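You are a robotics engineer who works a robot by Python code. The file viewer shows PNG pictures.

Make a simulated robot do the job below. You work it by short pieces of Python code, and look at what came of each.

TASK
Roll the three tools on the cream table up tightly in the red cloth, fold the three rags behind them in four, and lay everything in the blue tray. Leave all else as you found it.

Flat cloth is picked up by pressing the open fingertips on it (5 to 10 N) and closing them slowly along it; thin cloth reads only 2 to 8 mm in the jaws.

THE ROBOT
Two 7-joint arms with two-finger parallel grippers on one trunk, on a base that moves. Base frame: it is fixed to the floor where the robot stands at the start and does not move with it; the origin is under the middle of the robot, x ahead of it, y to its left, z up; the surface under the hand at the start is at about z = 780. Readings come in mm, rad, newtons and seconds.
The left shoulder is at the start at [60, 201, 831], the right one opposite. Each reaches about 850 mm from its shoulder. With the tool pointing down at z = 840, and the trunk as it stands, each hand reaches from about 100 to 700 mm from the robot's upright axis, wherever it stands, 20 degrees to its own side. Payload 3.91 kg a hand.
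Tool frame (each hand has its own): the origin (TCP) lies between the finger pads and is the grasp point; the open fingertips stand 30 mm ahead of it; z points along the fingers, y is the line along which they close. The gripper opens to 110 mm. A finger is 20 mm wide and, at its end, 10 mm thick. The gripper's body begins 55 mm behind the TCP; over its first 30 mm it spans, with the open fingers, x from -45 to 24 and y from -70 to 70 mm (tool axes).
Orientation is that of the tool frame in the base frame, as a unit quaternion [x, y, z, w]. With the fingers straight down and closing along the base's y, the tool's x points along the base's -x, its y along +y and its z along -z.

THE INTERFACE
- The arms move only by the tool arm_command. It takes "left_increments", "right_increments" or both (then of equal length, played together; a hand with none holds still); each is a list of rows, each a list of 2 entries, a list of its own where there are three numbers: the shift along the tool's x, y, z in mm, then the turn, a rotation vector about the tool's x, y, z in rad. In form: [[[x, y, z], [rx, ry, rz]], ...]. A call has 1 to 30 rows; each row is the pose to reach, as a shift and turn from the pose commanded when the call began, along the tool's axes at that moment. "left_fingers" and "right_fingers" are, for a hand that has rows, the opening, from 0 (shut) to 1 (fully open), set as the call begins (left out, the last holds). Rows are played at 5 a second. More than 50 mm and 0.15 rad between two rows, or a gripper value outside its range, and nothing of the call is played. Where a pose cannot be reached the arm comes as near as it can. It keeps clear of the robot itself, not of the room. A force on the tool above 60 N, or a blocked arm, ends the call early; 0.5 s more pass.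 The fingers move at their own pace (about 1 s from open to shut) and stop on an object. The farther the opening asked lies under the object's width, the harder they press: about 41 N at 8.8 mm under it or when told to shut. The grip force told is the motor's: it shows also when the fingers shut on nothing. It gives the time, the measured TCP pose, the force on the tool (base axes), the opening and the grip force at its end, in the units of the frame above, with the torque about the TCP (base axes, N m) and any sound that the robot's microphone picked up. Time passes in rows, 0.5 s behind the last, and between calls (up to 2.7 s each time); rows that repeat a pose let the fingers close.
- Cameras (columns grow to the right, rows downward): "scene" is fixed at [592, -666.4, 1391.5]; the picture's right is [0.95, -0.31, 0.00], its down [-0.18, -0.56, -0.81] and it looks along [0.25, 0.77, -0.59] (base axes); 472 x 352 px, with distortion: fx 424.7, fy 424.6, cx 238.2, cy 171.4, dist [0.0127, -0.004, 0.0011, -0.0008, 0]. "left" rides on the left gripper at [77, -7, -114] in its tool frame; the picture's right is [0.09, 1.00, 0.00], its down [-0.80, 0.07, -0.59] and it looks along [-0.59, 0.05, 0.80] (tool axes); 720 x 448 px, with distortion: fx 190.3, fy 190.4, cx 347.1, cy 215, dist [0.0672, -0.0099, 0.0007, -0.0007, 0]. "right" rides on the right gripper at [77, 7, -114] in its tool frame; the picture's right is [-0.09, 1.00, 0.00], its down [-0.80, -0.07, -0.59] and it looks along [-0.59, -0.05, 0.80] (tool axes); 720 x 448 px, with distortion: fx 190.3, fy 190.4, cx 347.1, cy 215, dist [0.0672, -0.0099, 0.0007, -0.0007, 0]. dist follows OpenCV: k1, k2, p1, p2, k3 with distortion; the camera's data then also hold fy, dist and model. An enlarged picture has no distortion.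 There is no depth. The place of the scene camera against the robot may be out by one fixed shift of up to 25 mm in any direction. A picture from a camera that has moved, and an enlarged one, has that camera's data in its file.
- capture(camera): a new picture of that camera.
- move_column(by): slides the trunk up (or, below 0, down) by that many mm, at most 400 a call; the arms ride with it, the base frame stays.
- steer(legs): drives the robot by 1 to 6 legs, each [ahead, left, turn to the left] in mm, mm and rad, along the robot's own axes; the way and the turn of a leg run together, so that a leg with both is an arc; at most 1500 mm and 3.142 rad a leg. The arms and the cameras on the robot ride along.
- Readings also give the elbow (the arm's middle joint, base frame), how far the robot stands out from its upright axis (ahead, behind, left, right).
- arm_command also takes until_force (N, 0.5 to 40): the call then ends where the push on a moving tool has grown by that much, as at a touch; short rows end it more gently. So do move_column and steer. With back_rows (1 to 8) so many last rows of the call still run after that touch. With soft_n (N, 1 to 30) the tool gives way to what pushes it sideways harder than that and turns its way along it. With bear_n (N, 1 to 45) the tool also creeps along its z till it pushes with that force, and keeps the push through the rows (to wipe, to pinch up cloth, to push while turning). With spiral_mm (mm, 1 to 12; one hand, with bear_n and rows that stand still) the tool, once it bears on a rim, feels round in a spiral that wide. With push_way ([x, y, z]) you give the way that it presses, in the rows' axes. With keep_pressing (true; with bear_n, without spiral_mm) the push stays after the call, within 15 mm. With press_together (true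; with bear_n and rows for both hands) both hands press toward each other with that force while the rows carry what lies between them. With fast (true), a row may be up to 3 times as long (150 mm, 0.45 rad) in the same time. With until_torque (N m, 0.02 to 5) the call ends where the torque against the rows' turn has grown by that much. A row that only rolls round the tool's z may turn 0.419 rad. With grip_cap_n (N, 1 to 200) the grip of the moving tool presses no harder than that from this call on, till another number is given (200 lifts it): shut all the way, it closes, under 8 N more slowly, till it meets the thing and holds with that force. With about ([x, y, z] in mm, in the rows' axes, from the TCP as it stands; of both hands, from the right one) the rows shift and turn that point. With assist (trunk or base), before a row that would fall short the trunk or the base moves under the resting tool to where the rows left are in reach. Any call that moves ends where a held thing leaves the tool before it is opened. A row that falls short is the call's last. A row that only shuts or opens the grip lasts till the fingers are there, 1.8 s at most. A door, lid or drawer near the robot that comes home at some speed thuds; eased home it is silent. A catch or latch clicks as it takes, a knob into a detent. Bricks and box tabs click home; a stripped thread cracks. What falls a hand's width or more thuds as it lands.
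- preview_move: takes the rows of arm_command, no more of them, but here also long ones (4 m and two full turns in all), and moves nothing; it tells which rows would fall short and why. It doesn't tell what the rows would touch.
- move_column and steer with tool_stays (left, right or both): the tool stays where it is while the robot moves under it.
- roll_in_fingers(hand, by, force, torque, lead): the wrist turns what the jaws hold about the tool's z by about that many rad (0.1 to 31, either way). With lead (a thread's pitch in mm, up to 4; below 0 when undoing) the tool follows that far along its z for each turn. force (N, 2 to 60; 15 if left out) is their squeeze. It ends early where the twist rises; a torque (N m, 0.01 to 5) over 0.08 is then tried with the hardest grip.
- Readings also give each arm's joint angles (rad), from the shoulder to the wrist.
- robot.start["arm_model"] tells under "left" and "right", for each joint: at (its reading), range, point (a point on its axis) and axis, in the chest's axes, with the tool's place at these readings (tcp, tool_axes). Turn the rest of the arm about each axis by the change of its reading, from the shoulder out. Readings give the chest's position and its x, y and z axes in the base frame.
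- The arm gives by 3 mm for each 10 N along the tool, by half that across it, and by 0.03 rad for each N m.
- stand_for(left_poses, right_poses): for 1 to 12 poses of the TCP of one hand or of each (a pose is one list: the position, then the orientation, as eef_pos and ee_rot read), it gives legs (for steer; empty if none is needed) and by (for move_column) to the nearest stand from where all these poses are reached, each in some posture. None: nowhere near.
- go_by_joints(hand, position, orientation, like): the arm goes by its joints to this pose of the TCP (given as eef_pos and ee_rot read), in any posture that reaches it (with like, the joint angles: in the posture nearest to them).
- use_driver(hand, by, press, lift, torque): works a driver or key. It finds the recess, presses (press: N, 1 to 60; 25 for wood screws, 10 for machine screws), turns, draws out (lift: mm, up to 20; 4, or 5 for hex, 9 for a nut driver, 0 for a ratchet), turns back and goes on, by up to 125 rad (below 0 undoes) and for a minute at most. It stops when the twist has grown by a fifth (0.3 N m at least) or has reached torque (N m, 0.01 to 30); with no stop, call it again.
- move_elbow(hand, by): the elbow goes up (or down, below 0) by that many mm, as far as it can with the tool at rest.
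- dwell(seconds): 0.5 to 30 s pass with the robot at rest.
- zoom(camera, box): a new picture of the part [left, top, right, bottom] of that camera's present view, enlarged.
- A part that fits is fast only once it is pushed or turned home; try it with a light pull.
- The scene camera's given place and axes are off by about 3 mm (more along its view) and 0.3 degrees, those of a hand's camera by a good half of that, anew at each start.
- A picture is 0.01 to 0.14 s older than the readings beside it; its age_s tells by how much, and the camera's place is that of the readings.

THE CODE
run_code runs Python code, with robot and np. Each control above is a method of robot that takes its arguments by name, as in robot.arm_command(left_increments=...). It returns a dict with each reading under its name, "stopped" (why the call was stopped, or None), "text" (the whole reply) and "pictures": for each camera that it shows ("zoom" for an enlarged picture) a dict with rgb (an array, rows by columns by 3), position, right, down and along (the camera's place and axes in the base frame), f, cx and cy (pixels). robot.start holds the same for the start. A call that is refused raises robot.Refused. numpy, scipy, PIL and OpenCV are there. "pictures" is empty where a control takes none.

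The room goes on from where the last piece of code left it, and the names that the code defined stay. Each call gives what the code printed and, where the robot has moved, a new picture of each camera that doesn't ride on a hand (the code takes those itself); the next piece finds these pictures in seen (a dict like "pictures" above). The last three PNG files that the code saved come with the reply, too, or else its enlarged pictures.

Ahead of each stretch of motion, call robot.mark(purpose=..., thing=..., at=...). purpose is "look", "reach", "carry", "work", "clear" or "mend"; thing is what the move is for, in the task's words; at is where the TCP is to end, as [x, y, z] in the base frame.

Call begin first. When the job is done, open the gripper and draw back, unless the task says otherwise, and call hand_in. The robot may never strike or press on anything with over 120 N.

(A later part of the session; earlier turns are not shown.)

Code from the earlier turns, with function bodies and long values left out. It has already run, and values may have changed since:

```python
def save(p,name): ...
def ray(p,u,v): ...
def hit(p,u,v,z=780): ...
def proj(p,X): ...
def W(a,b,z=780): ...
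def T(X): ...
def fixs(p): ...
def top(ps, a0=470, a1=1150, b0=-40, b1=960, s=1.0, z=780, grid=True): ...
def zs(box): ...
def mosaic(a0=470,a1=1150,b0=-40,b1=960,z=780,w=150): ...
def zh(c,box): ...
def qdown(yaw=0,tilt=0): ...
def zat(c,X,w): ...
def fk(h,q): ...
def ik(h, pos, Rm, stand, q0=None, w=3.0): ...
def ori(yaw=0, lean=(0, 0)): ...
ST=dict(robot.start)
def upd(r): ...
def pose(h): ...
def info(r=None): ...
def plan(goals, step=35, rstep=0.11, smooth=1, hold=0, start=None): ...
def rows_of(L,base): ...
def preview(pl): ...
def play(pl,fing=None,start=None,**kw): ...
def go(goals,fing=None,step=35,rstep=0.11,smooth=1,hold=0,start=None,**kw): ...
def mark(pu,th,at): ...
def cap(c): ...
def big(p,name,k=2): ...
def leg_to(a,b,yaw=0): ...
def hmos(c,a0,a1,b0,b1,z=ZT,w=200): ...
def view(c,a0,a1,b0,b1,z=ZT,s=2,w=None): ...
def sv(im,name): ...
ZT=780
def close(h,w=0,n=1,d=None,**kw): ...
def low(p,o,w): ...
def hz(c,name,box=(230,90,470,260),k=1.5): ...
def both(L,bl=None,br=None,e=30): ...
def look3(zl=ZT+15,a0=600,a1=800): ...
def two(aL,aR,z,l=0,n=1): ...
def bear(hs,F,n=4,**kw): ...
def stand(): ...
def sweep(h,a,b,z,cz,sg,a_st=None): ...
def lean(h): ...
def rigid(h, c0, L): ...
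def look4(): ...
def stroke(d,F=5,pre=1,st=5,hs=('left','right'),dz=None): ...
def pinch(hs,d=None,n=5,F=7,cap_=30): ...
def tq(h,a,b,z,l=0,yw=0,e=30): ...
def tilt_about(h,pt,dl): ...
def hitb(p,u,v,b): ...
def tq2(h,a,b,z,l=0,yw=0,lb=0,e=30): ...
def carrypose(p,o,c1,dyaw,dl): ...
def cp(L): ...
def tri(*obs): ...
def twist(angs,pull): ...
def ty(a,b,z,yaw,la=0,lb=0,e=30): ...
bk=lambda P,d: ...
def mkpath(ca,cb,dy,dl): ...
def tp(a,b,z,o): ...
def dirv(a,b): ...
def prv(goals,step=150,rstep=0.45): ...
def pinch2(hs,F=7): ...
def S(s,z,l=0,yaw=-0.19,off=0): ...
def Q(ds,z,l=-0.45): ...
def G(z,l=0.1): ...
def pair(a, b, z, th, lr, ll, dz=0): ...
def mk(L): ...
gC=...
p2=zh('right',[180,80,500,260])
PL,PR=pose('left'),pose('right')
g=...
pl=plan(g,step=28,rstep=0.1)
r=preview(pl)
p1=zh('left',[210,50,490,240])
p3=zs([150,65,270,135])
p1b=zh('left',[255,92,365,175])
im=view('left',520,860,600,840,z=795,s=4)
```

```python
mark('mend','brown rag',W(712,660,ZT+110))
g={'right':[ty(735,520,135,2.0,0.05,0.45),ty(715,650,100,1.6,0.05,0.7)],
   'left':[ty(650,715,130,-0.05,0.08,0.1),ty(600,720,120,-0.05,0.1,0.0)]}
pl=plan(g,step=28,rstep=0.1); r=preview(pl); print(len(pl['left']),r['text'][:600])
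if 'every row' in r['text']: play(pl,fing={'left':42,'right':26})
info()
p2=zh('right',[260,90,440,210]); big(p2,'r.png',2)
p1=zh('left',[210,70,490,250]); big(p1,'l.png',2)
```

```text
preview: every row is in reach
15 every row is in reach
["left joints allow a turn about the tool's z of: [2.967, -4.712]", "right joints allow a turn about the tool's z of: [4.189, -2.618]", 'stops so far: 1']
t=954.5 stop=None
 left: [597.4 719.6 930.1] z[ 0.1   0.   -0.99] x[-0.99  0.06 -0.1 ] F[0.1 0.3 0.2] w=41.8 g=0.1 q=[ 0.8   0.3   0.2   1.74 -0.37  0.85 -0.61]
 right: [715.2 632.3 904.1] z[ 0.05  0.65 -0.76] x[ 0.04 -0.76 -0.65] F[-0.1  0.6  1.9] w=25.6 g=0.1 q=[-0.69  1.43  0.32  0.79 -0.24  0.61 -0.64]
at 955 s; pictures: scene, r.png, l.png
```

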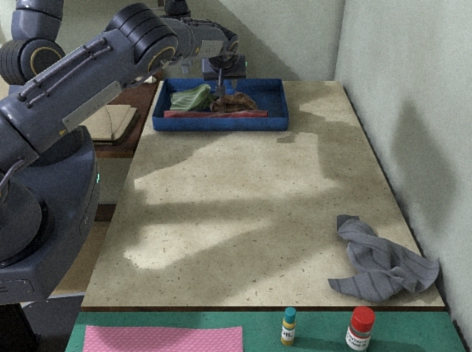

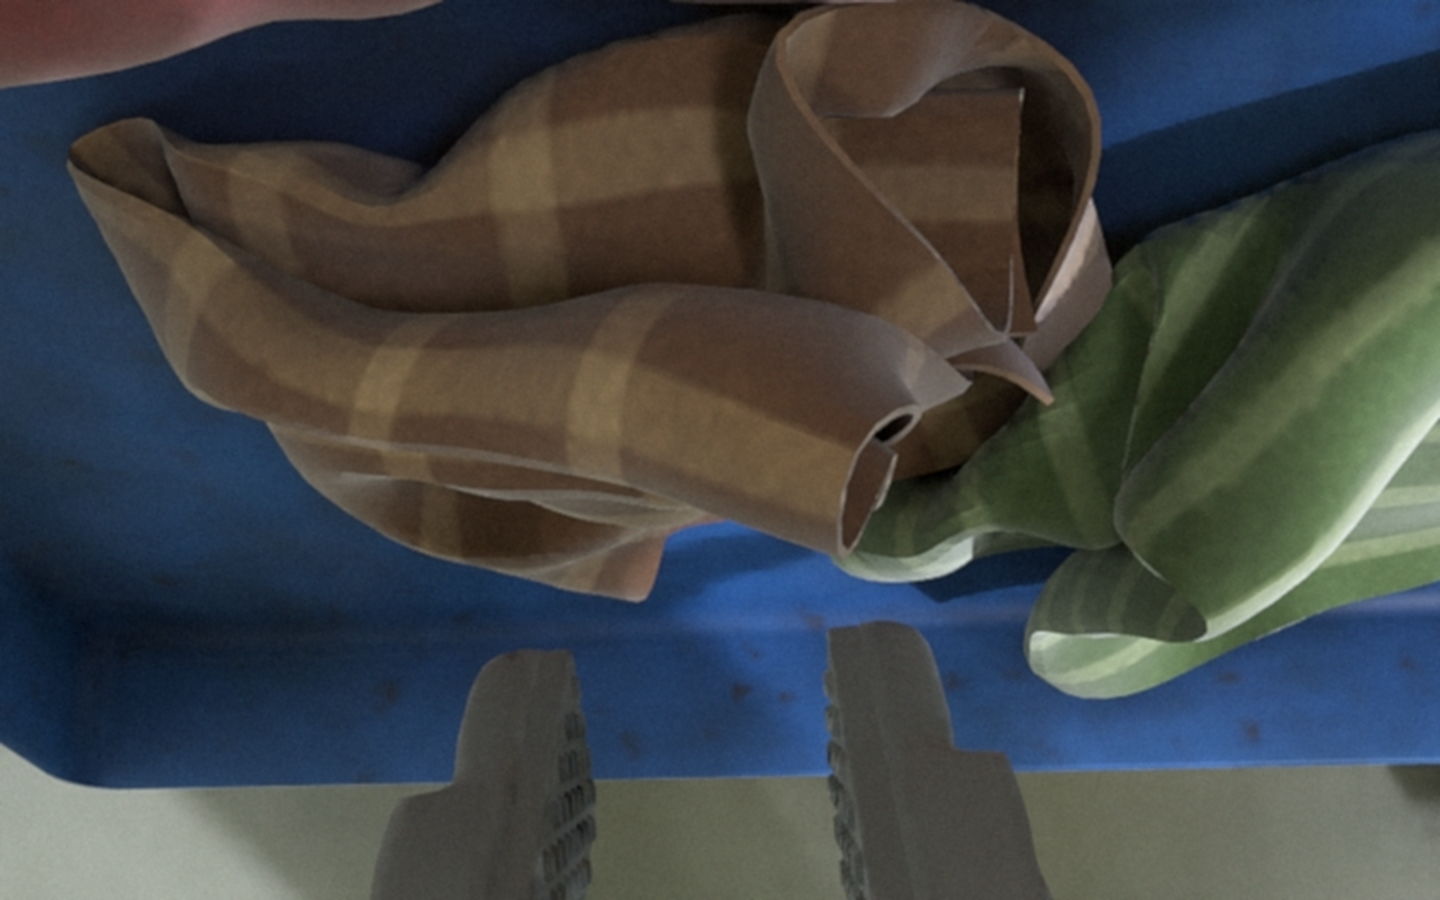

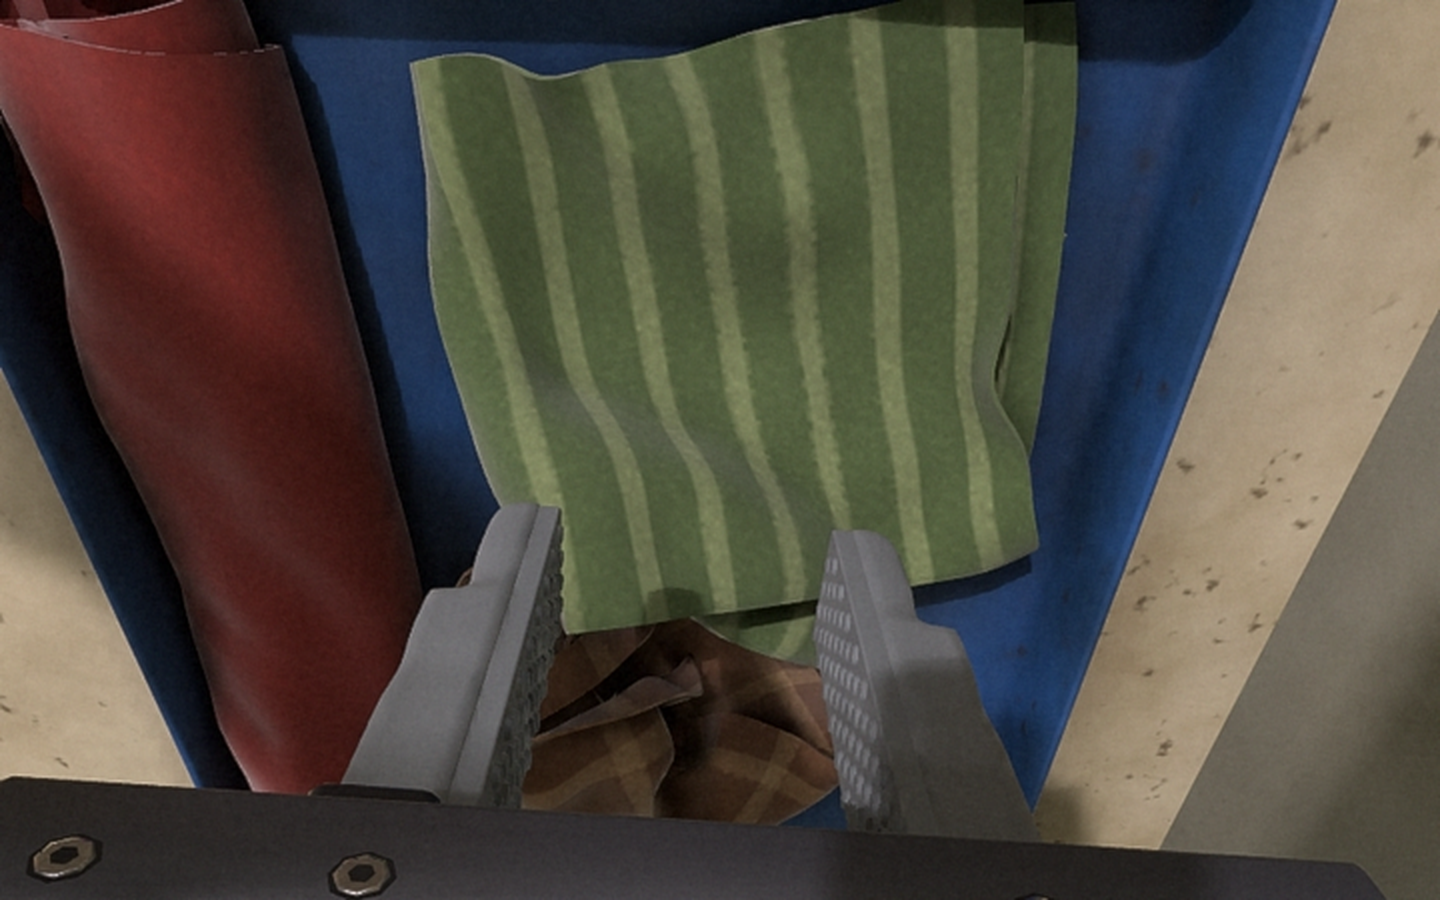

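```python
print('tube',tri((p2,845/2,555/2),(p1b,143/2,752/2)))
print('tube b',tri((p2,918/2,412/2),(p1b,370/2,630/2)))
print('C3',tri((p2,1052/2,403/2),(p1b,740/2,263/2)))
print('C2',tri((p2,1035/2,330/2),(p1b,620/2,298/2)))
print('NB',tri((p2,780/2,45/2),(p1b,215/2,635/2)))
print('M',tri((p2,645/2,600/2),(p1b,1435/2,850/2)))
print('K',T(hit(p2,70/2,160/2,795)))
print('green closed',tri((p2,1207/2,632/2),(p1,567/2,632/2)))
```

```text
tube (array([698.3, 640.6,  86.1]), array([3.3, 3.3]))
tube b (array([692.8, 656. ,  61.6]), array([1., 1.]))
C3 (array([668. , 693.4,  36.1]), array([0.8, 0.8]))
C2 (array([672.2, 681.2,  32.5]), array([0.8, 0.8]))
NB (array([707.1, 633.9,  29.3]), array([0.6, 0.6]))
M (array([737.8, 776.7,  25.4]), array([0.6, 0.6]))
K [803.72072909 662.04954863 795.        ]
green closed (array([649.2, 689.2,  74.1]), array([1.3, 1.3]))
at 955 s; pictures: none, as the robot has not moved
```

```python
print(info())
p=zs([140,55,290,150]); big(p,'a.png',1)
pl_=cap('left'); big(pl_,'b.png',2)
pr_=cap('right'); big(pr_,'c.png',2)
```

```text
t=954.5 stop=None
 left: [597.4 719.6 930.1] z[ 0.1   0.   -0.99] x[-0.99  0.06 -0.1 ] F[0.1 0.3 0.2] w=41.8 g=0.1 q=[ 0.8   0.3   0.2   1.74 -0.37  0.85 -0.61]
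 right: [715.2 632.3 904.1] z[ 0.05  0.65 -0.76] x[ 0.04 -0.76 -0.65] F[-0.1  0.6  1.9] w=25.6 g=0.1 q=[-0.69  1.43  0.32  0.79 -0.24  0.61 -0.64]
None
at 955 s; pictures: a.png, b.png, c.png
```

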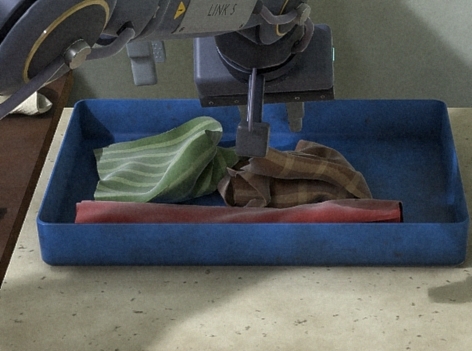

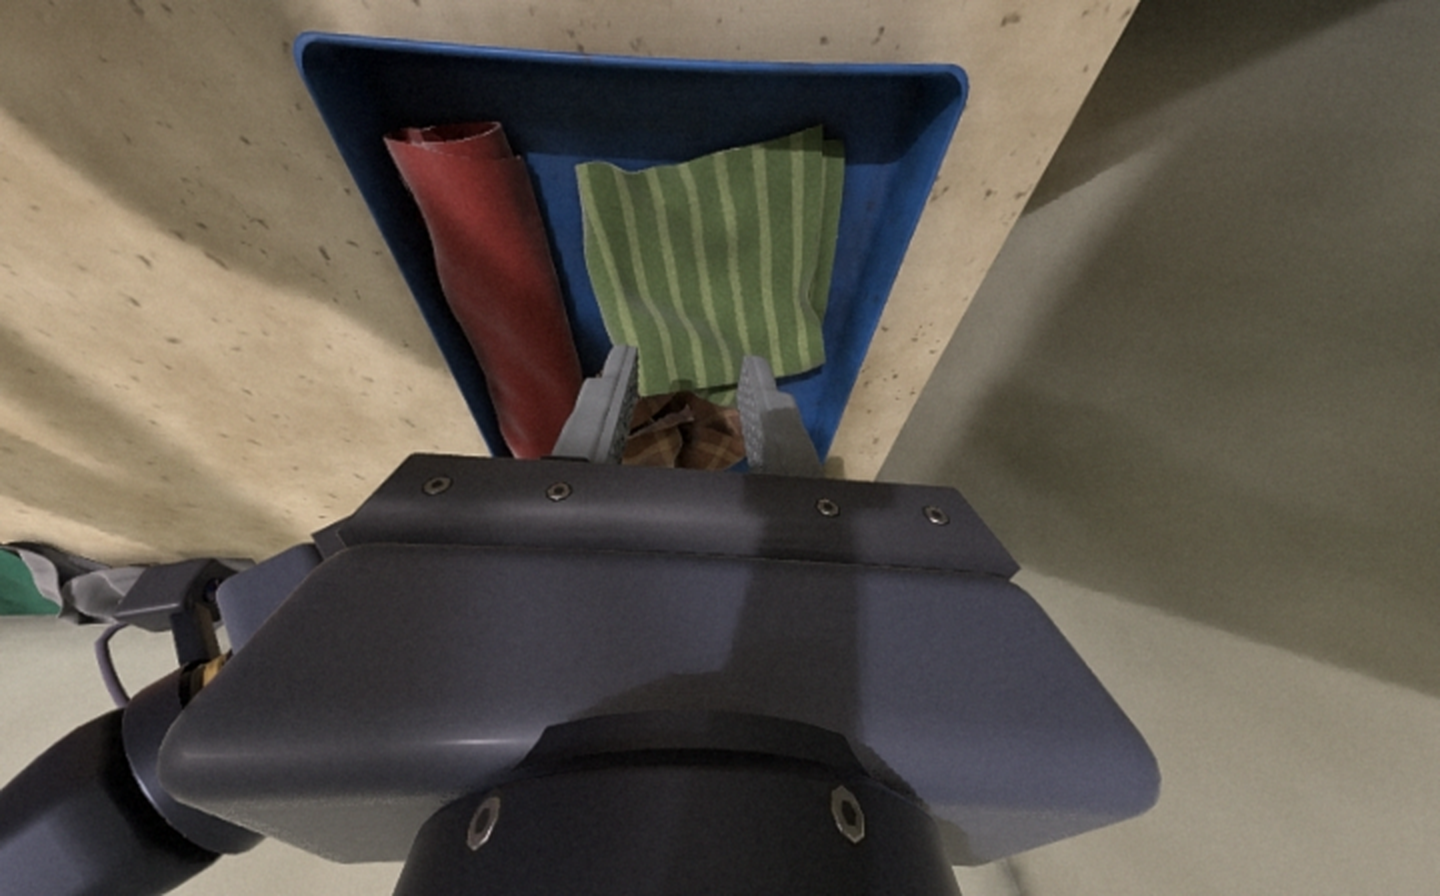

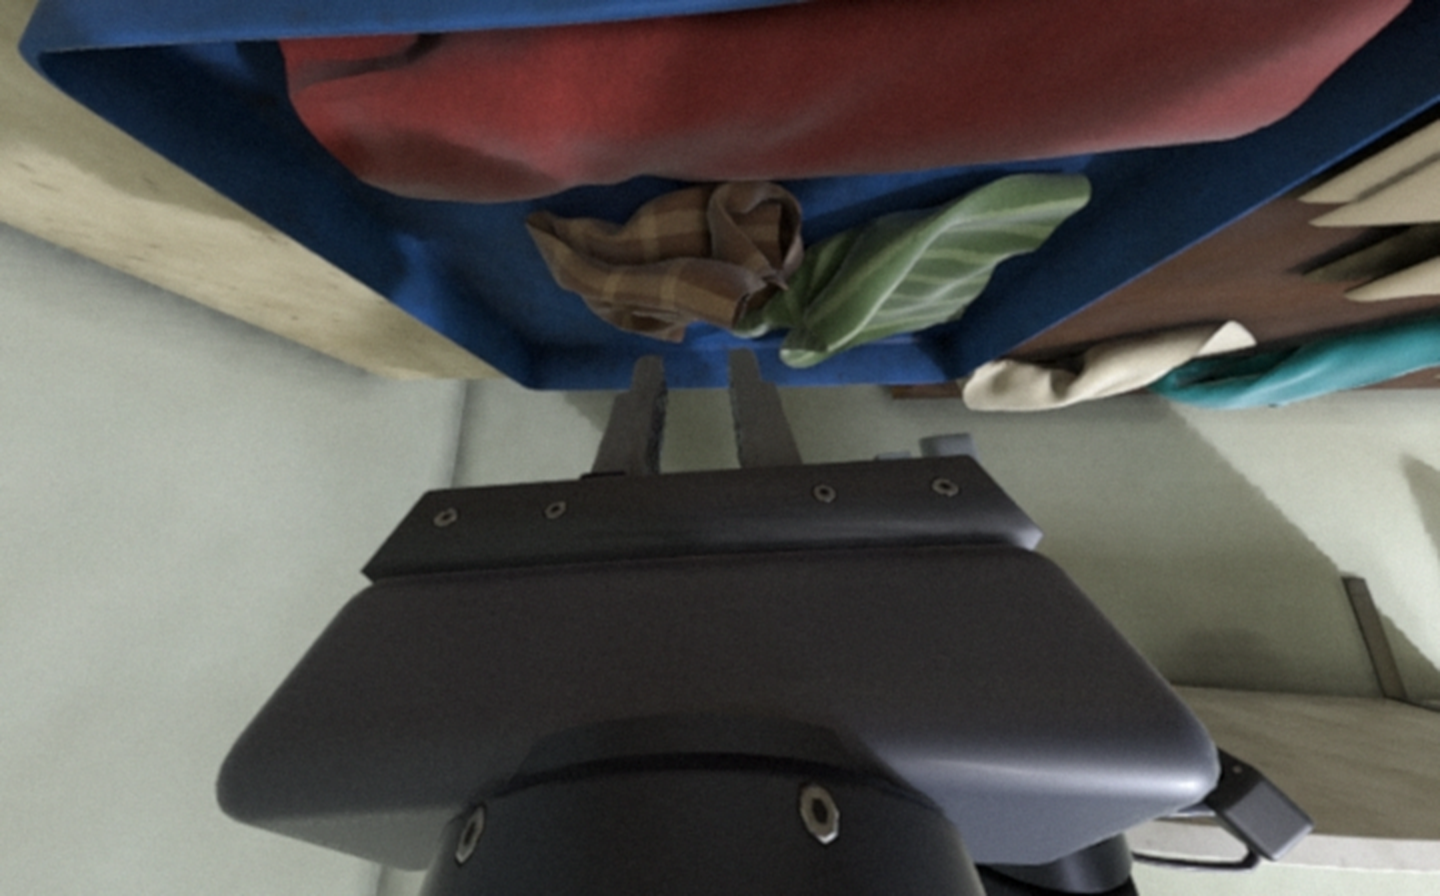

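```python
pr1=zh('right',[250,75,430,187]); big(pr1,'a.png',2)
ps1=zs([200,80,260,125]); big(ps1,'b.png',2)
```

```text
at 955 s; pictures: a.png, b.png
```

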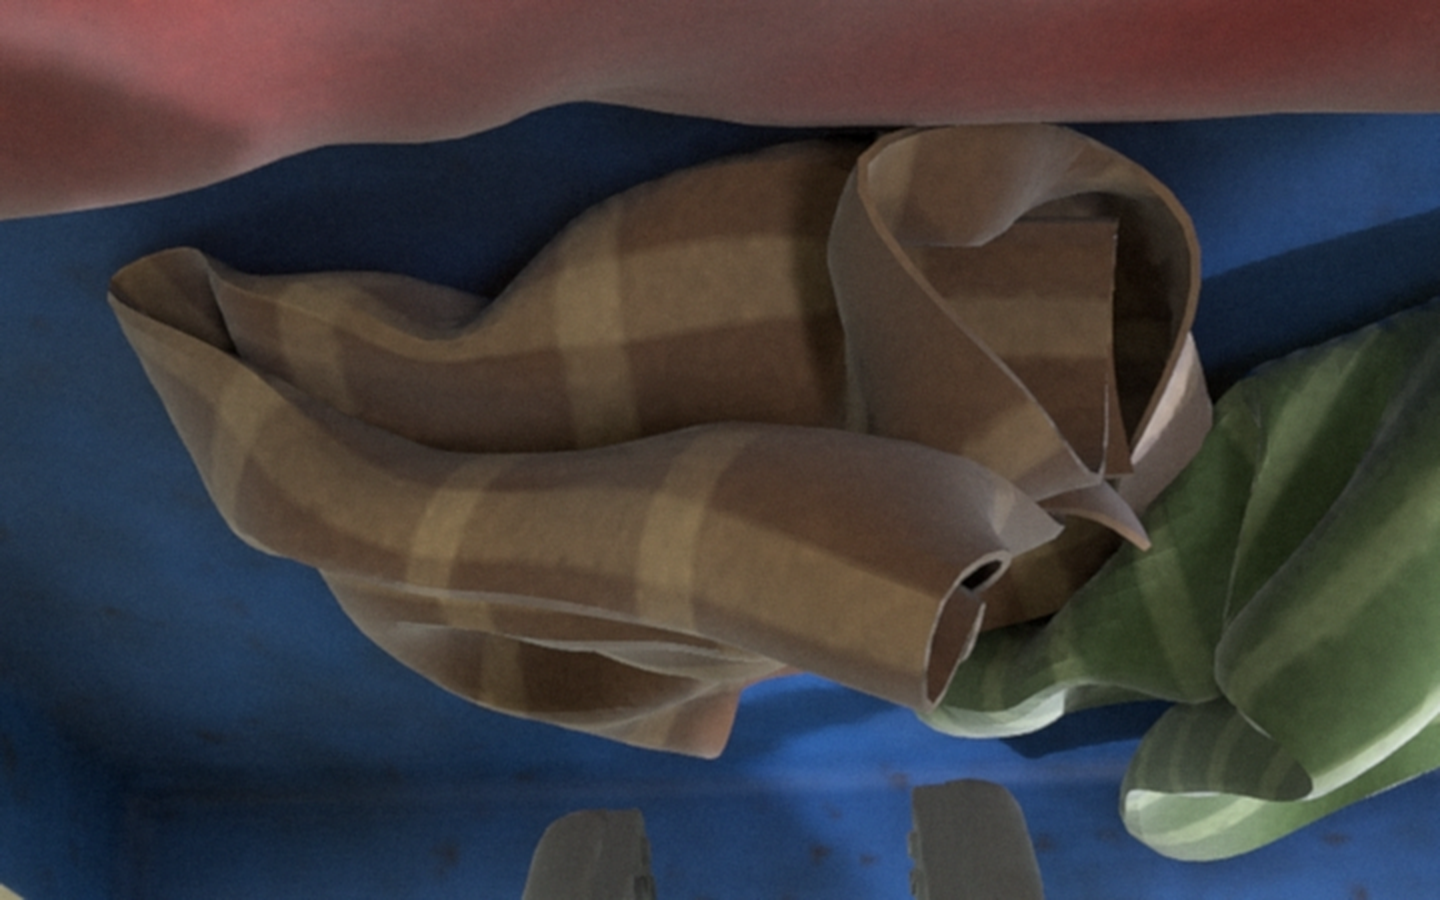

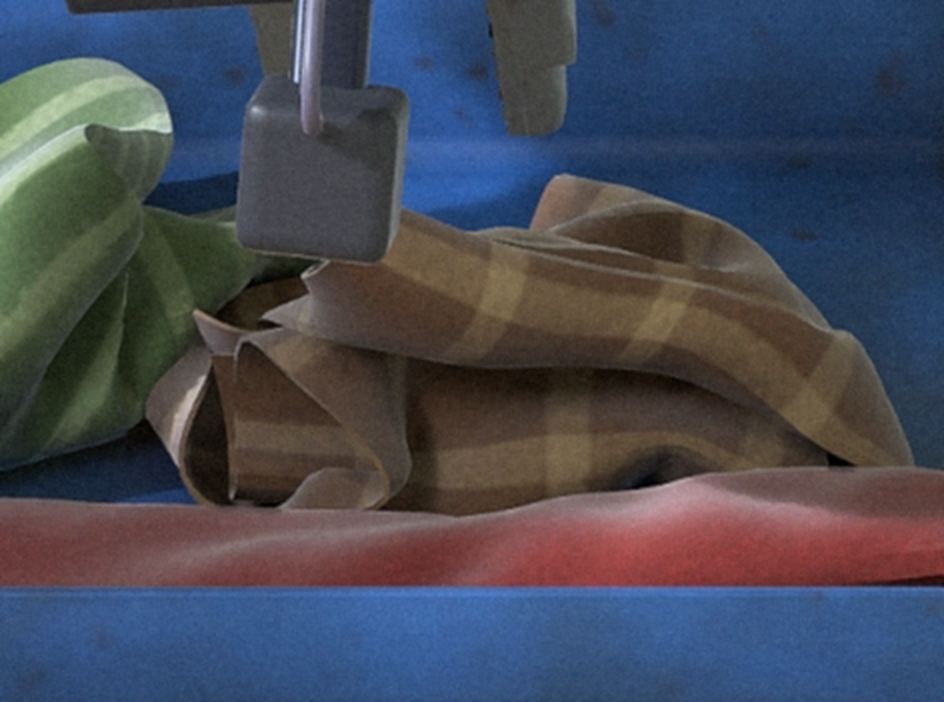

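```python
gl=[ty(640,690,135,0.0),ty(690,655,125,0.15)]
gr=[ty(745,570,125,1.6,0,0.7),ty(790,500,120,1.6,0,0.7)]
pl=plan({'left':gl,'right':gr},step=30)
r=preview(pl)
if 'every row' in r['text']:
    mark('mend','brown rag',gl[-1][0]); play(pl,fing={'left':50}); info()
    pL=cap('left'); big(pL,'a.png',2)
    pL1=zh('left',[270,140,450,252]); big(pL1,'b.png',2)
    ps1=zs([200,80,260,125]); big(ps1,'c.png',2)
```

```text
preview: every row is in reach
["left joints allow a turn about the tool's z of: [3.142, -4.189]", "right joints allow a turn about the tool's z of: [4.538, -2.443]", 'stops so far: 1']
t=956.8 stop=None
 left: [690.3 656.  935.1] z[-0.01  0.   -1.  ] x[-0.99 -0.15  0.01] F[-0.1  0.6  0.3] w=49.8 g=0.1 q=[ 0.51  0.48  0.22  1.55 -0.5   1.06 -0.05]
 right: [789.7 480.4 923.4] z[ 0.    0.64 -0.77] x[ 0.03 -0.77 -0.64] F[-0.2  0.4  1.8] w=25.6 g=0.1 q=[-0.32  1.18  0.44  1.13 -0.22  0.64 -0.89]
at 957 s; pictures: scene, a.png, b.png, c.png
```

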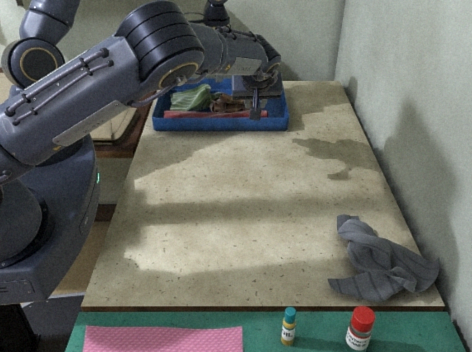

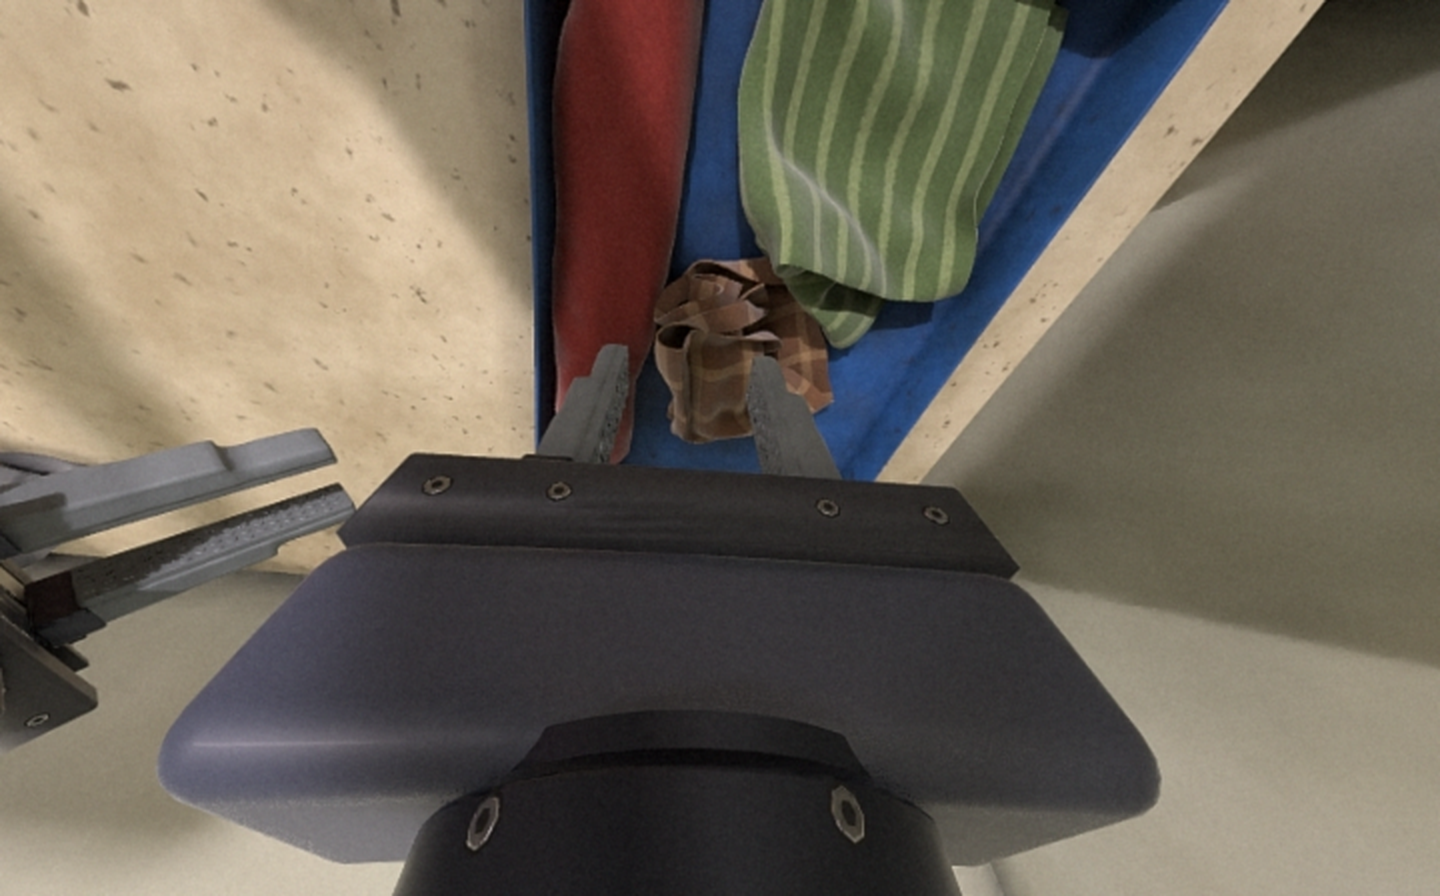

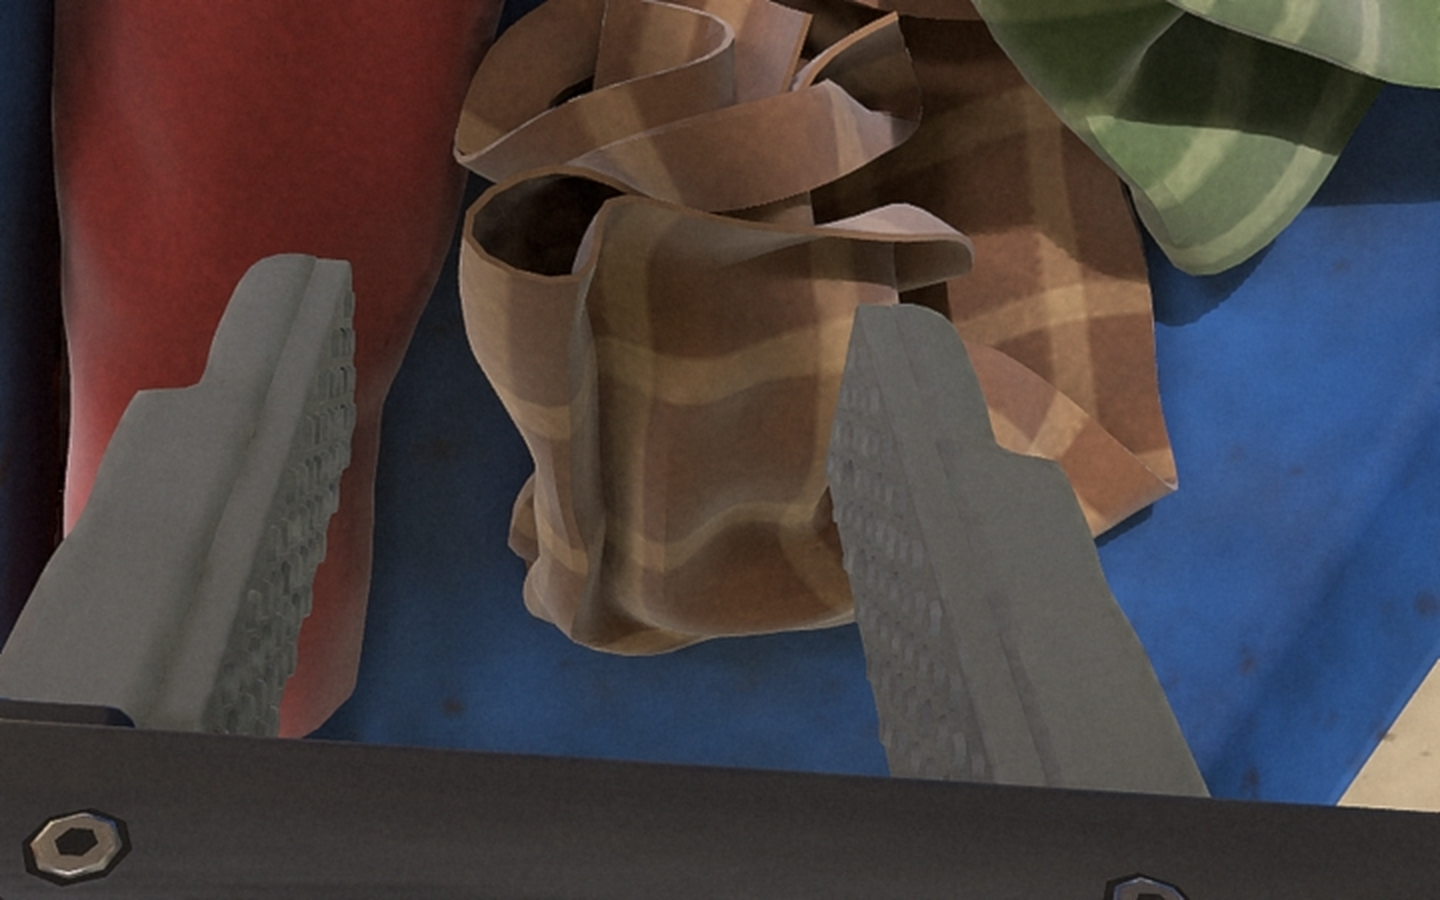

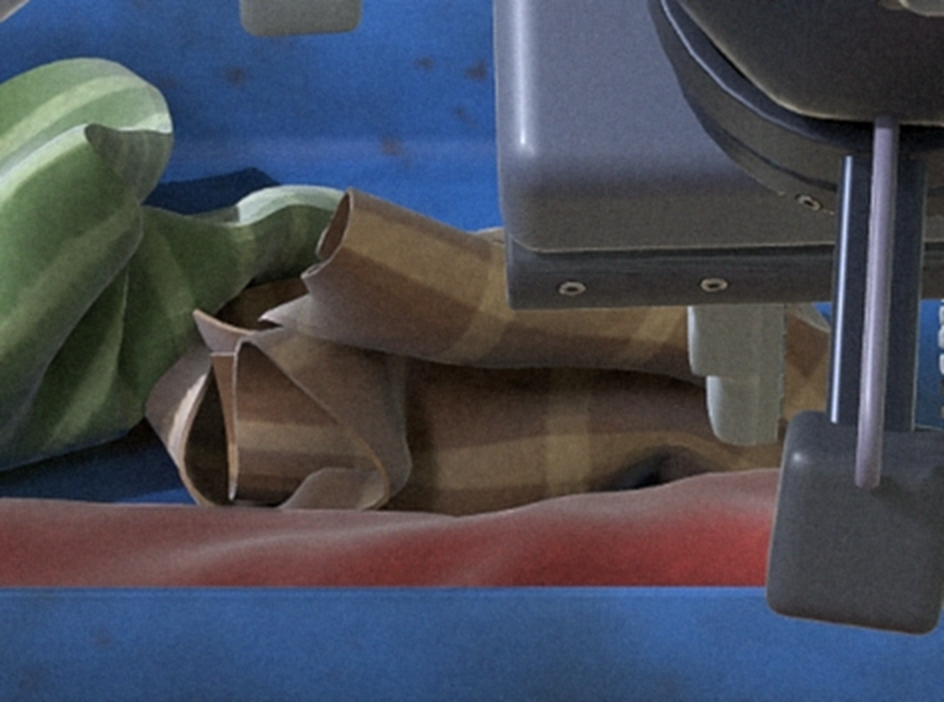

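```python
pL2=zh('left',[310,115,440,230]); big(pL2,'a.png',2)
print(pL2['rgb'].shape)
# tube top end
print(tri((pL1,520/2,278/2),(pr1,930/2,710/2)))
print(tri((pL1,520/2,278/2),(ps1,347/2,190/2)))
print(tri((pL1,560/2,172/2),(ps1,305/2,270/2)))
for u,v in[(470,215),(620,200),(970,250),(1178,487),(630,655)]:
    print((u,v),[T(hit(pL1,u/2,v/2,ZT+z)).round(0)[:2] for z in(5,30,60,80)])
```

```text
(450, 720, 3)
(array([700.6, 645.2,  84.9]), array([0.6, 0.6]))
(array([702.4, 645.5,  83.7]), array([1.7, 1.7]))
(array([693.9, 648.5,  66.4]), array([1.9, 1.9]))
(470, 215) [array([726., 637.]), array([716., 637.]), array([704., 637.]), array([695., 637.])]
(620, 200) [array([717., 663.]), array([708., 660.]), array([696., 658.]), array([689., 656.])]
(970, 250) [array([711., 727.]), array([702., 719.]), array([692., 709.]), array([684., 702.])]
(1178, 487) [array([749., 787.]), array([737., 773.]), array([722., 756.]), array([711., 745.])]
(630, 655) [array([817., 690.]), array([798., 685.]), array([776., 679.]), array([760., 675.])]
at 957 s; pictures: a.png
```

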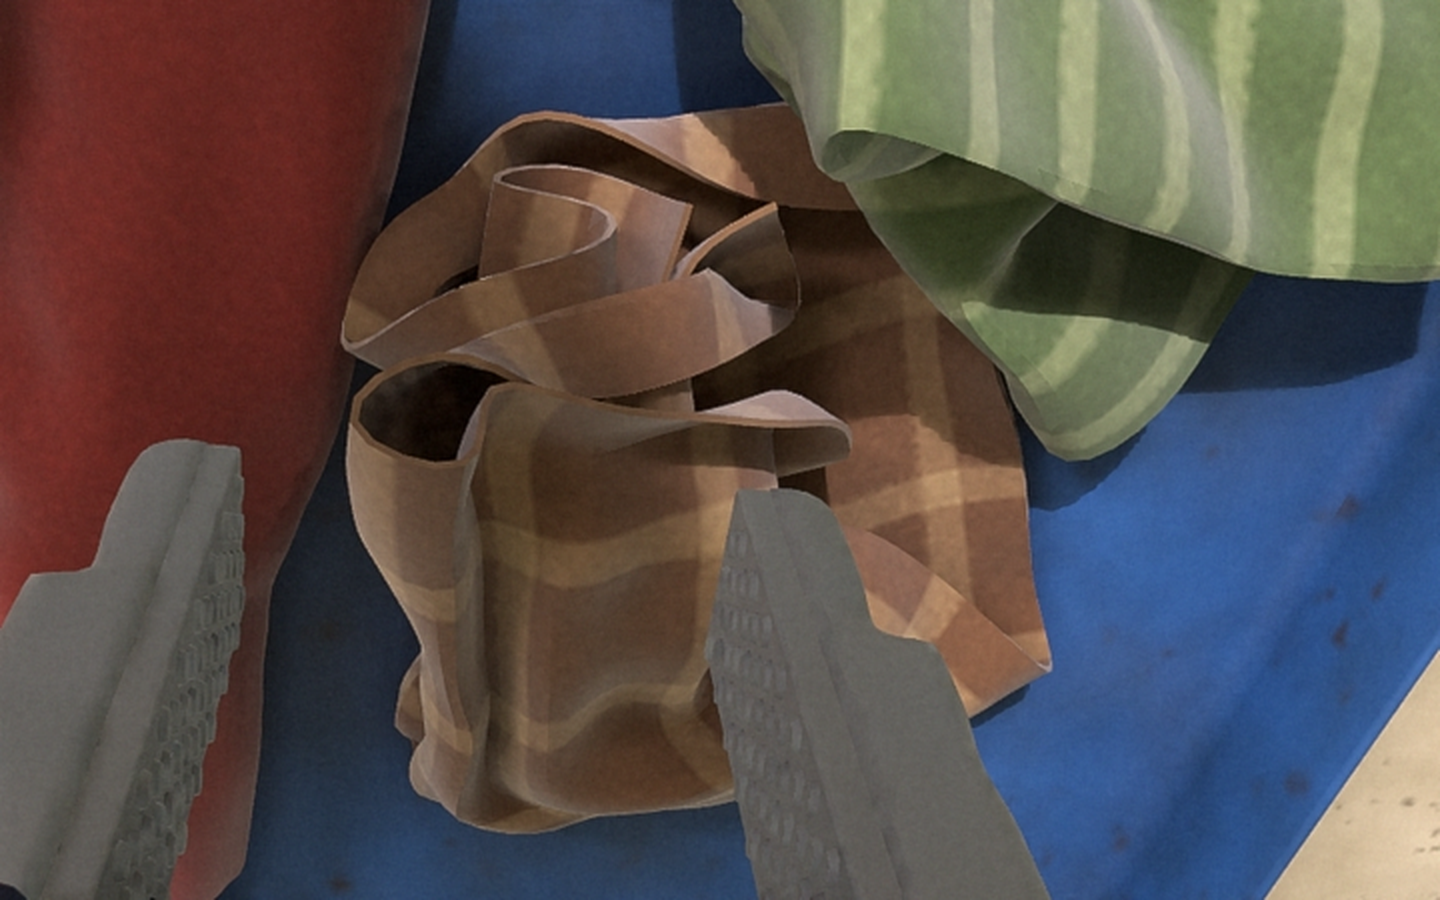

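```python
g=ty(715,648,58,0.12,0.4,0)
pl=plan({'left':[bk(g,40),g]},step=18,rstep=0.09)
r=preview(pl)
if 'every row' in r['text']:
    mark('mend','brown rag',g[0]); play(pl,fing={'left':36}); info()
    pL1=zh('left',[280,130,450,236]); big(pL1,'b.png',2)
    ps1=zs([200,80,260,125]); big(ps1,'c.png',2)
```

```text
preview: every row is in reach
["left joints allow a turn about the tool's z of: [3.316, -4.538]", 'stops so far: 1']
t=959.2 stop=None
 left: [704.5 648.  865.6] z[ 0.4  -0.   -0.92] x[-0.91 -0.12 -0.39] F[-0.3  0.5  0.4] w=35.7 g=0.1 q=[ 0.67  0.5   0.22  1.84 -0.47  0.35 -0.16]
 right: [789.9 480.4 923.3] z[ 0.    0.64 -0.77] x[ 0.03 -0.77 -0.64] F[-0.   0.4  1.7] w=25.6 g=0.0 q=[-0.32  1.18  0.44  1.13 -0.22  0.64 -0.88]
at 959 s; pictures: scene, b.png, c.png
```

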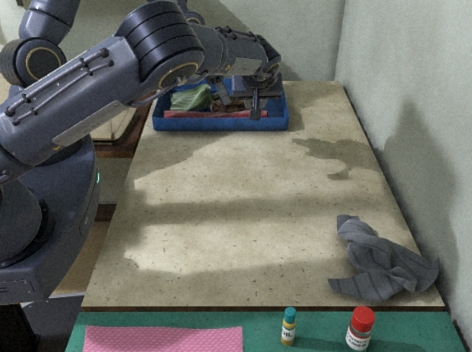

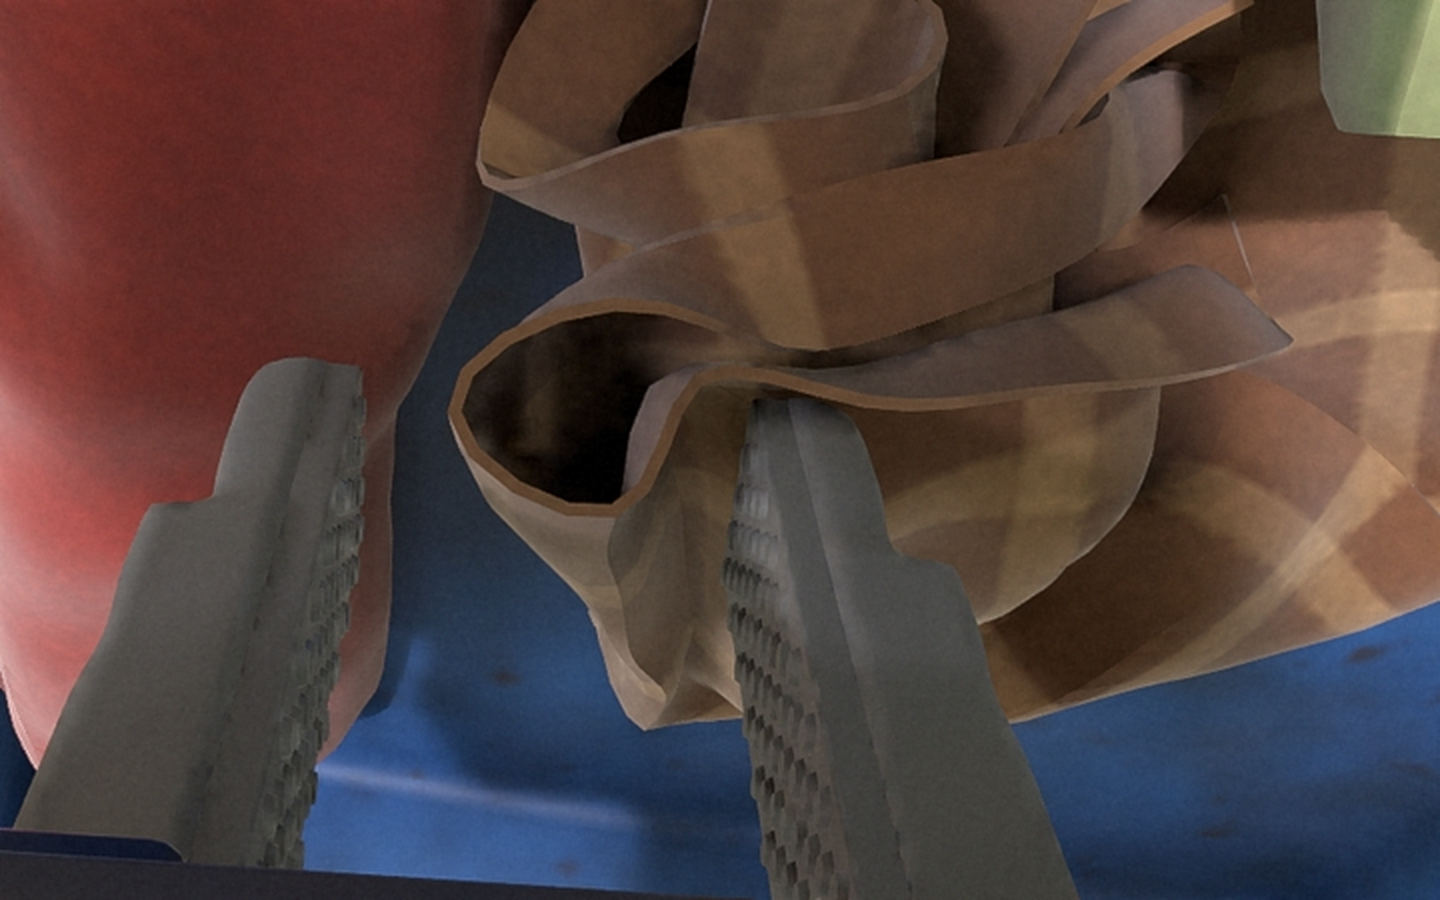

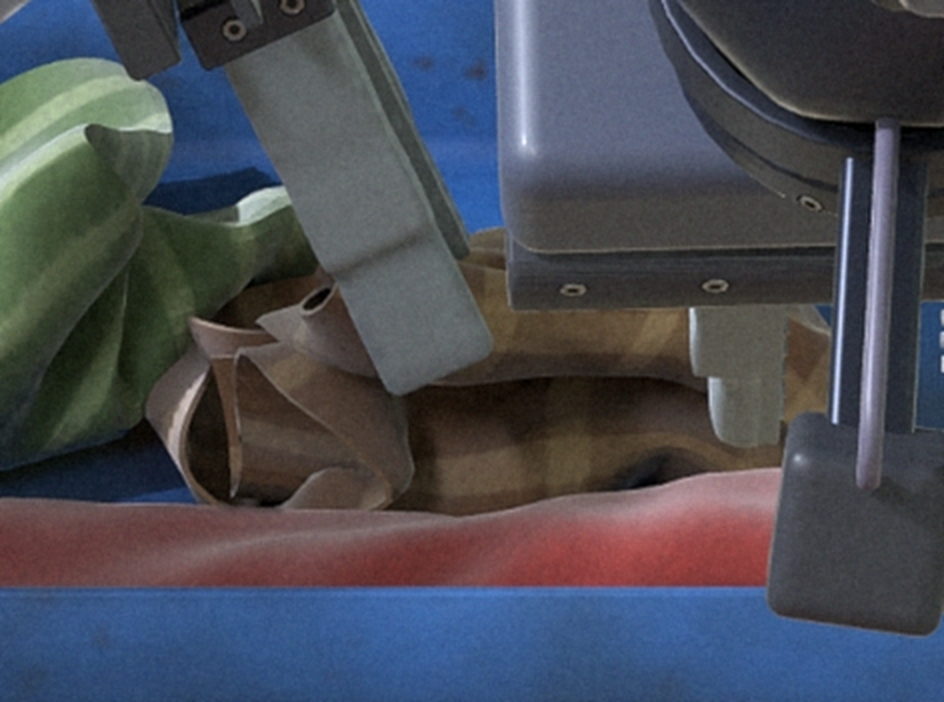

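```python
mark('mend','brown rag',ty(790,665,122,0.3,0.2,0)[0])
close('left',0,n=4,grip_cap_n=30); info()
if ST['left_grip_width']>2:
    go({'left':[ty(730,645,90,0.15,0.35,0),ty(760,650,112,0.22,0.28,0),ty(795,668,120,0.3,0.2,0)]},step=20); info()
    pL1=zh('left',[230,110,500,278]); big(pL1,'b.png',2)
    ps1=zs([190,70,280,137]); big(ps1,'c.png',2)
    pr1=zh('right',[240,80,440,205]); big(pr1,'a.png',2)
```

```text
t=962.4 stop=None
 left: [703.9 647.3 865.6] z[ 0.39 -0.   -0.92] x[-0.91 -0.12 -0.39] F[-0.2  0.3  0.1] w=2.5 g=25.4 q=[ 0.66  0.5   0.22  1.84 -0.47  0.35 -0.16]
 right: [789.9 480.4 923.3] z[ 0.    0.64 -0.77] x[ 0.03 -0.77 -0.64] F[-0.   0.7  1.6] w=25.6 g=0.0 q=[-0.32  1.18  0.44  1.13 -0.22  0.64 -0.88]
["left joints allow a turn about the tool's z of: [3.316, -3.665]", 'stops so far: 1']
t=964.7 stop=None
 left: [789.1 668.8 929.8] z[ 0.2   0.   -0.98] x[-0.94 -0.3  -0.19] F[-0.   0.4  0.2] w=2.5 g=25.1 q=[ 0.43  0.64  0.16  1.31 -0.42  0.94  0.04]
 right: [789.9 480.4 923.4] z[ 0.    0.64 -0.77] x[ 0.03 -0.77 -0.64] F[0.1 0.6 1.6] w=25.6 g=0.0 q=[-0.32  1.18  0.44  1.13 -0.22  0.64 -0.88]
at 967 s; pictures: scene, b.png, c.png, a.png
```

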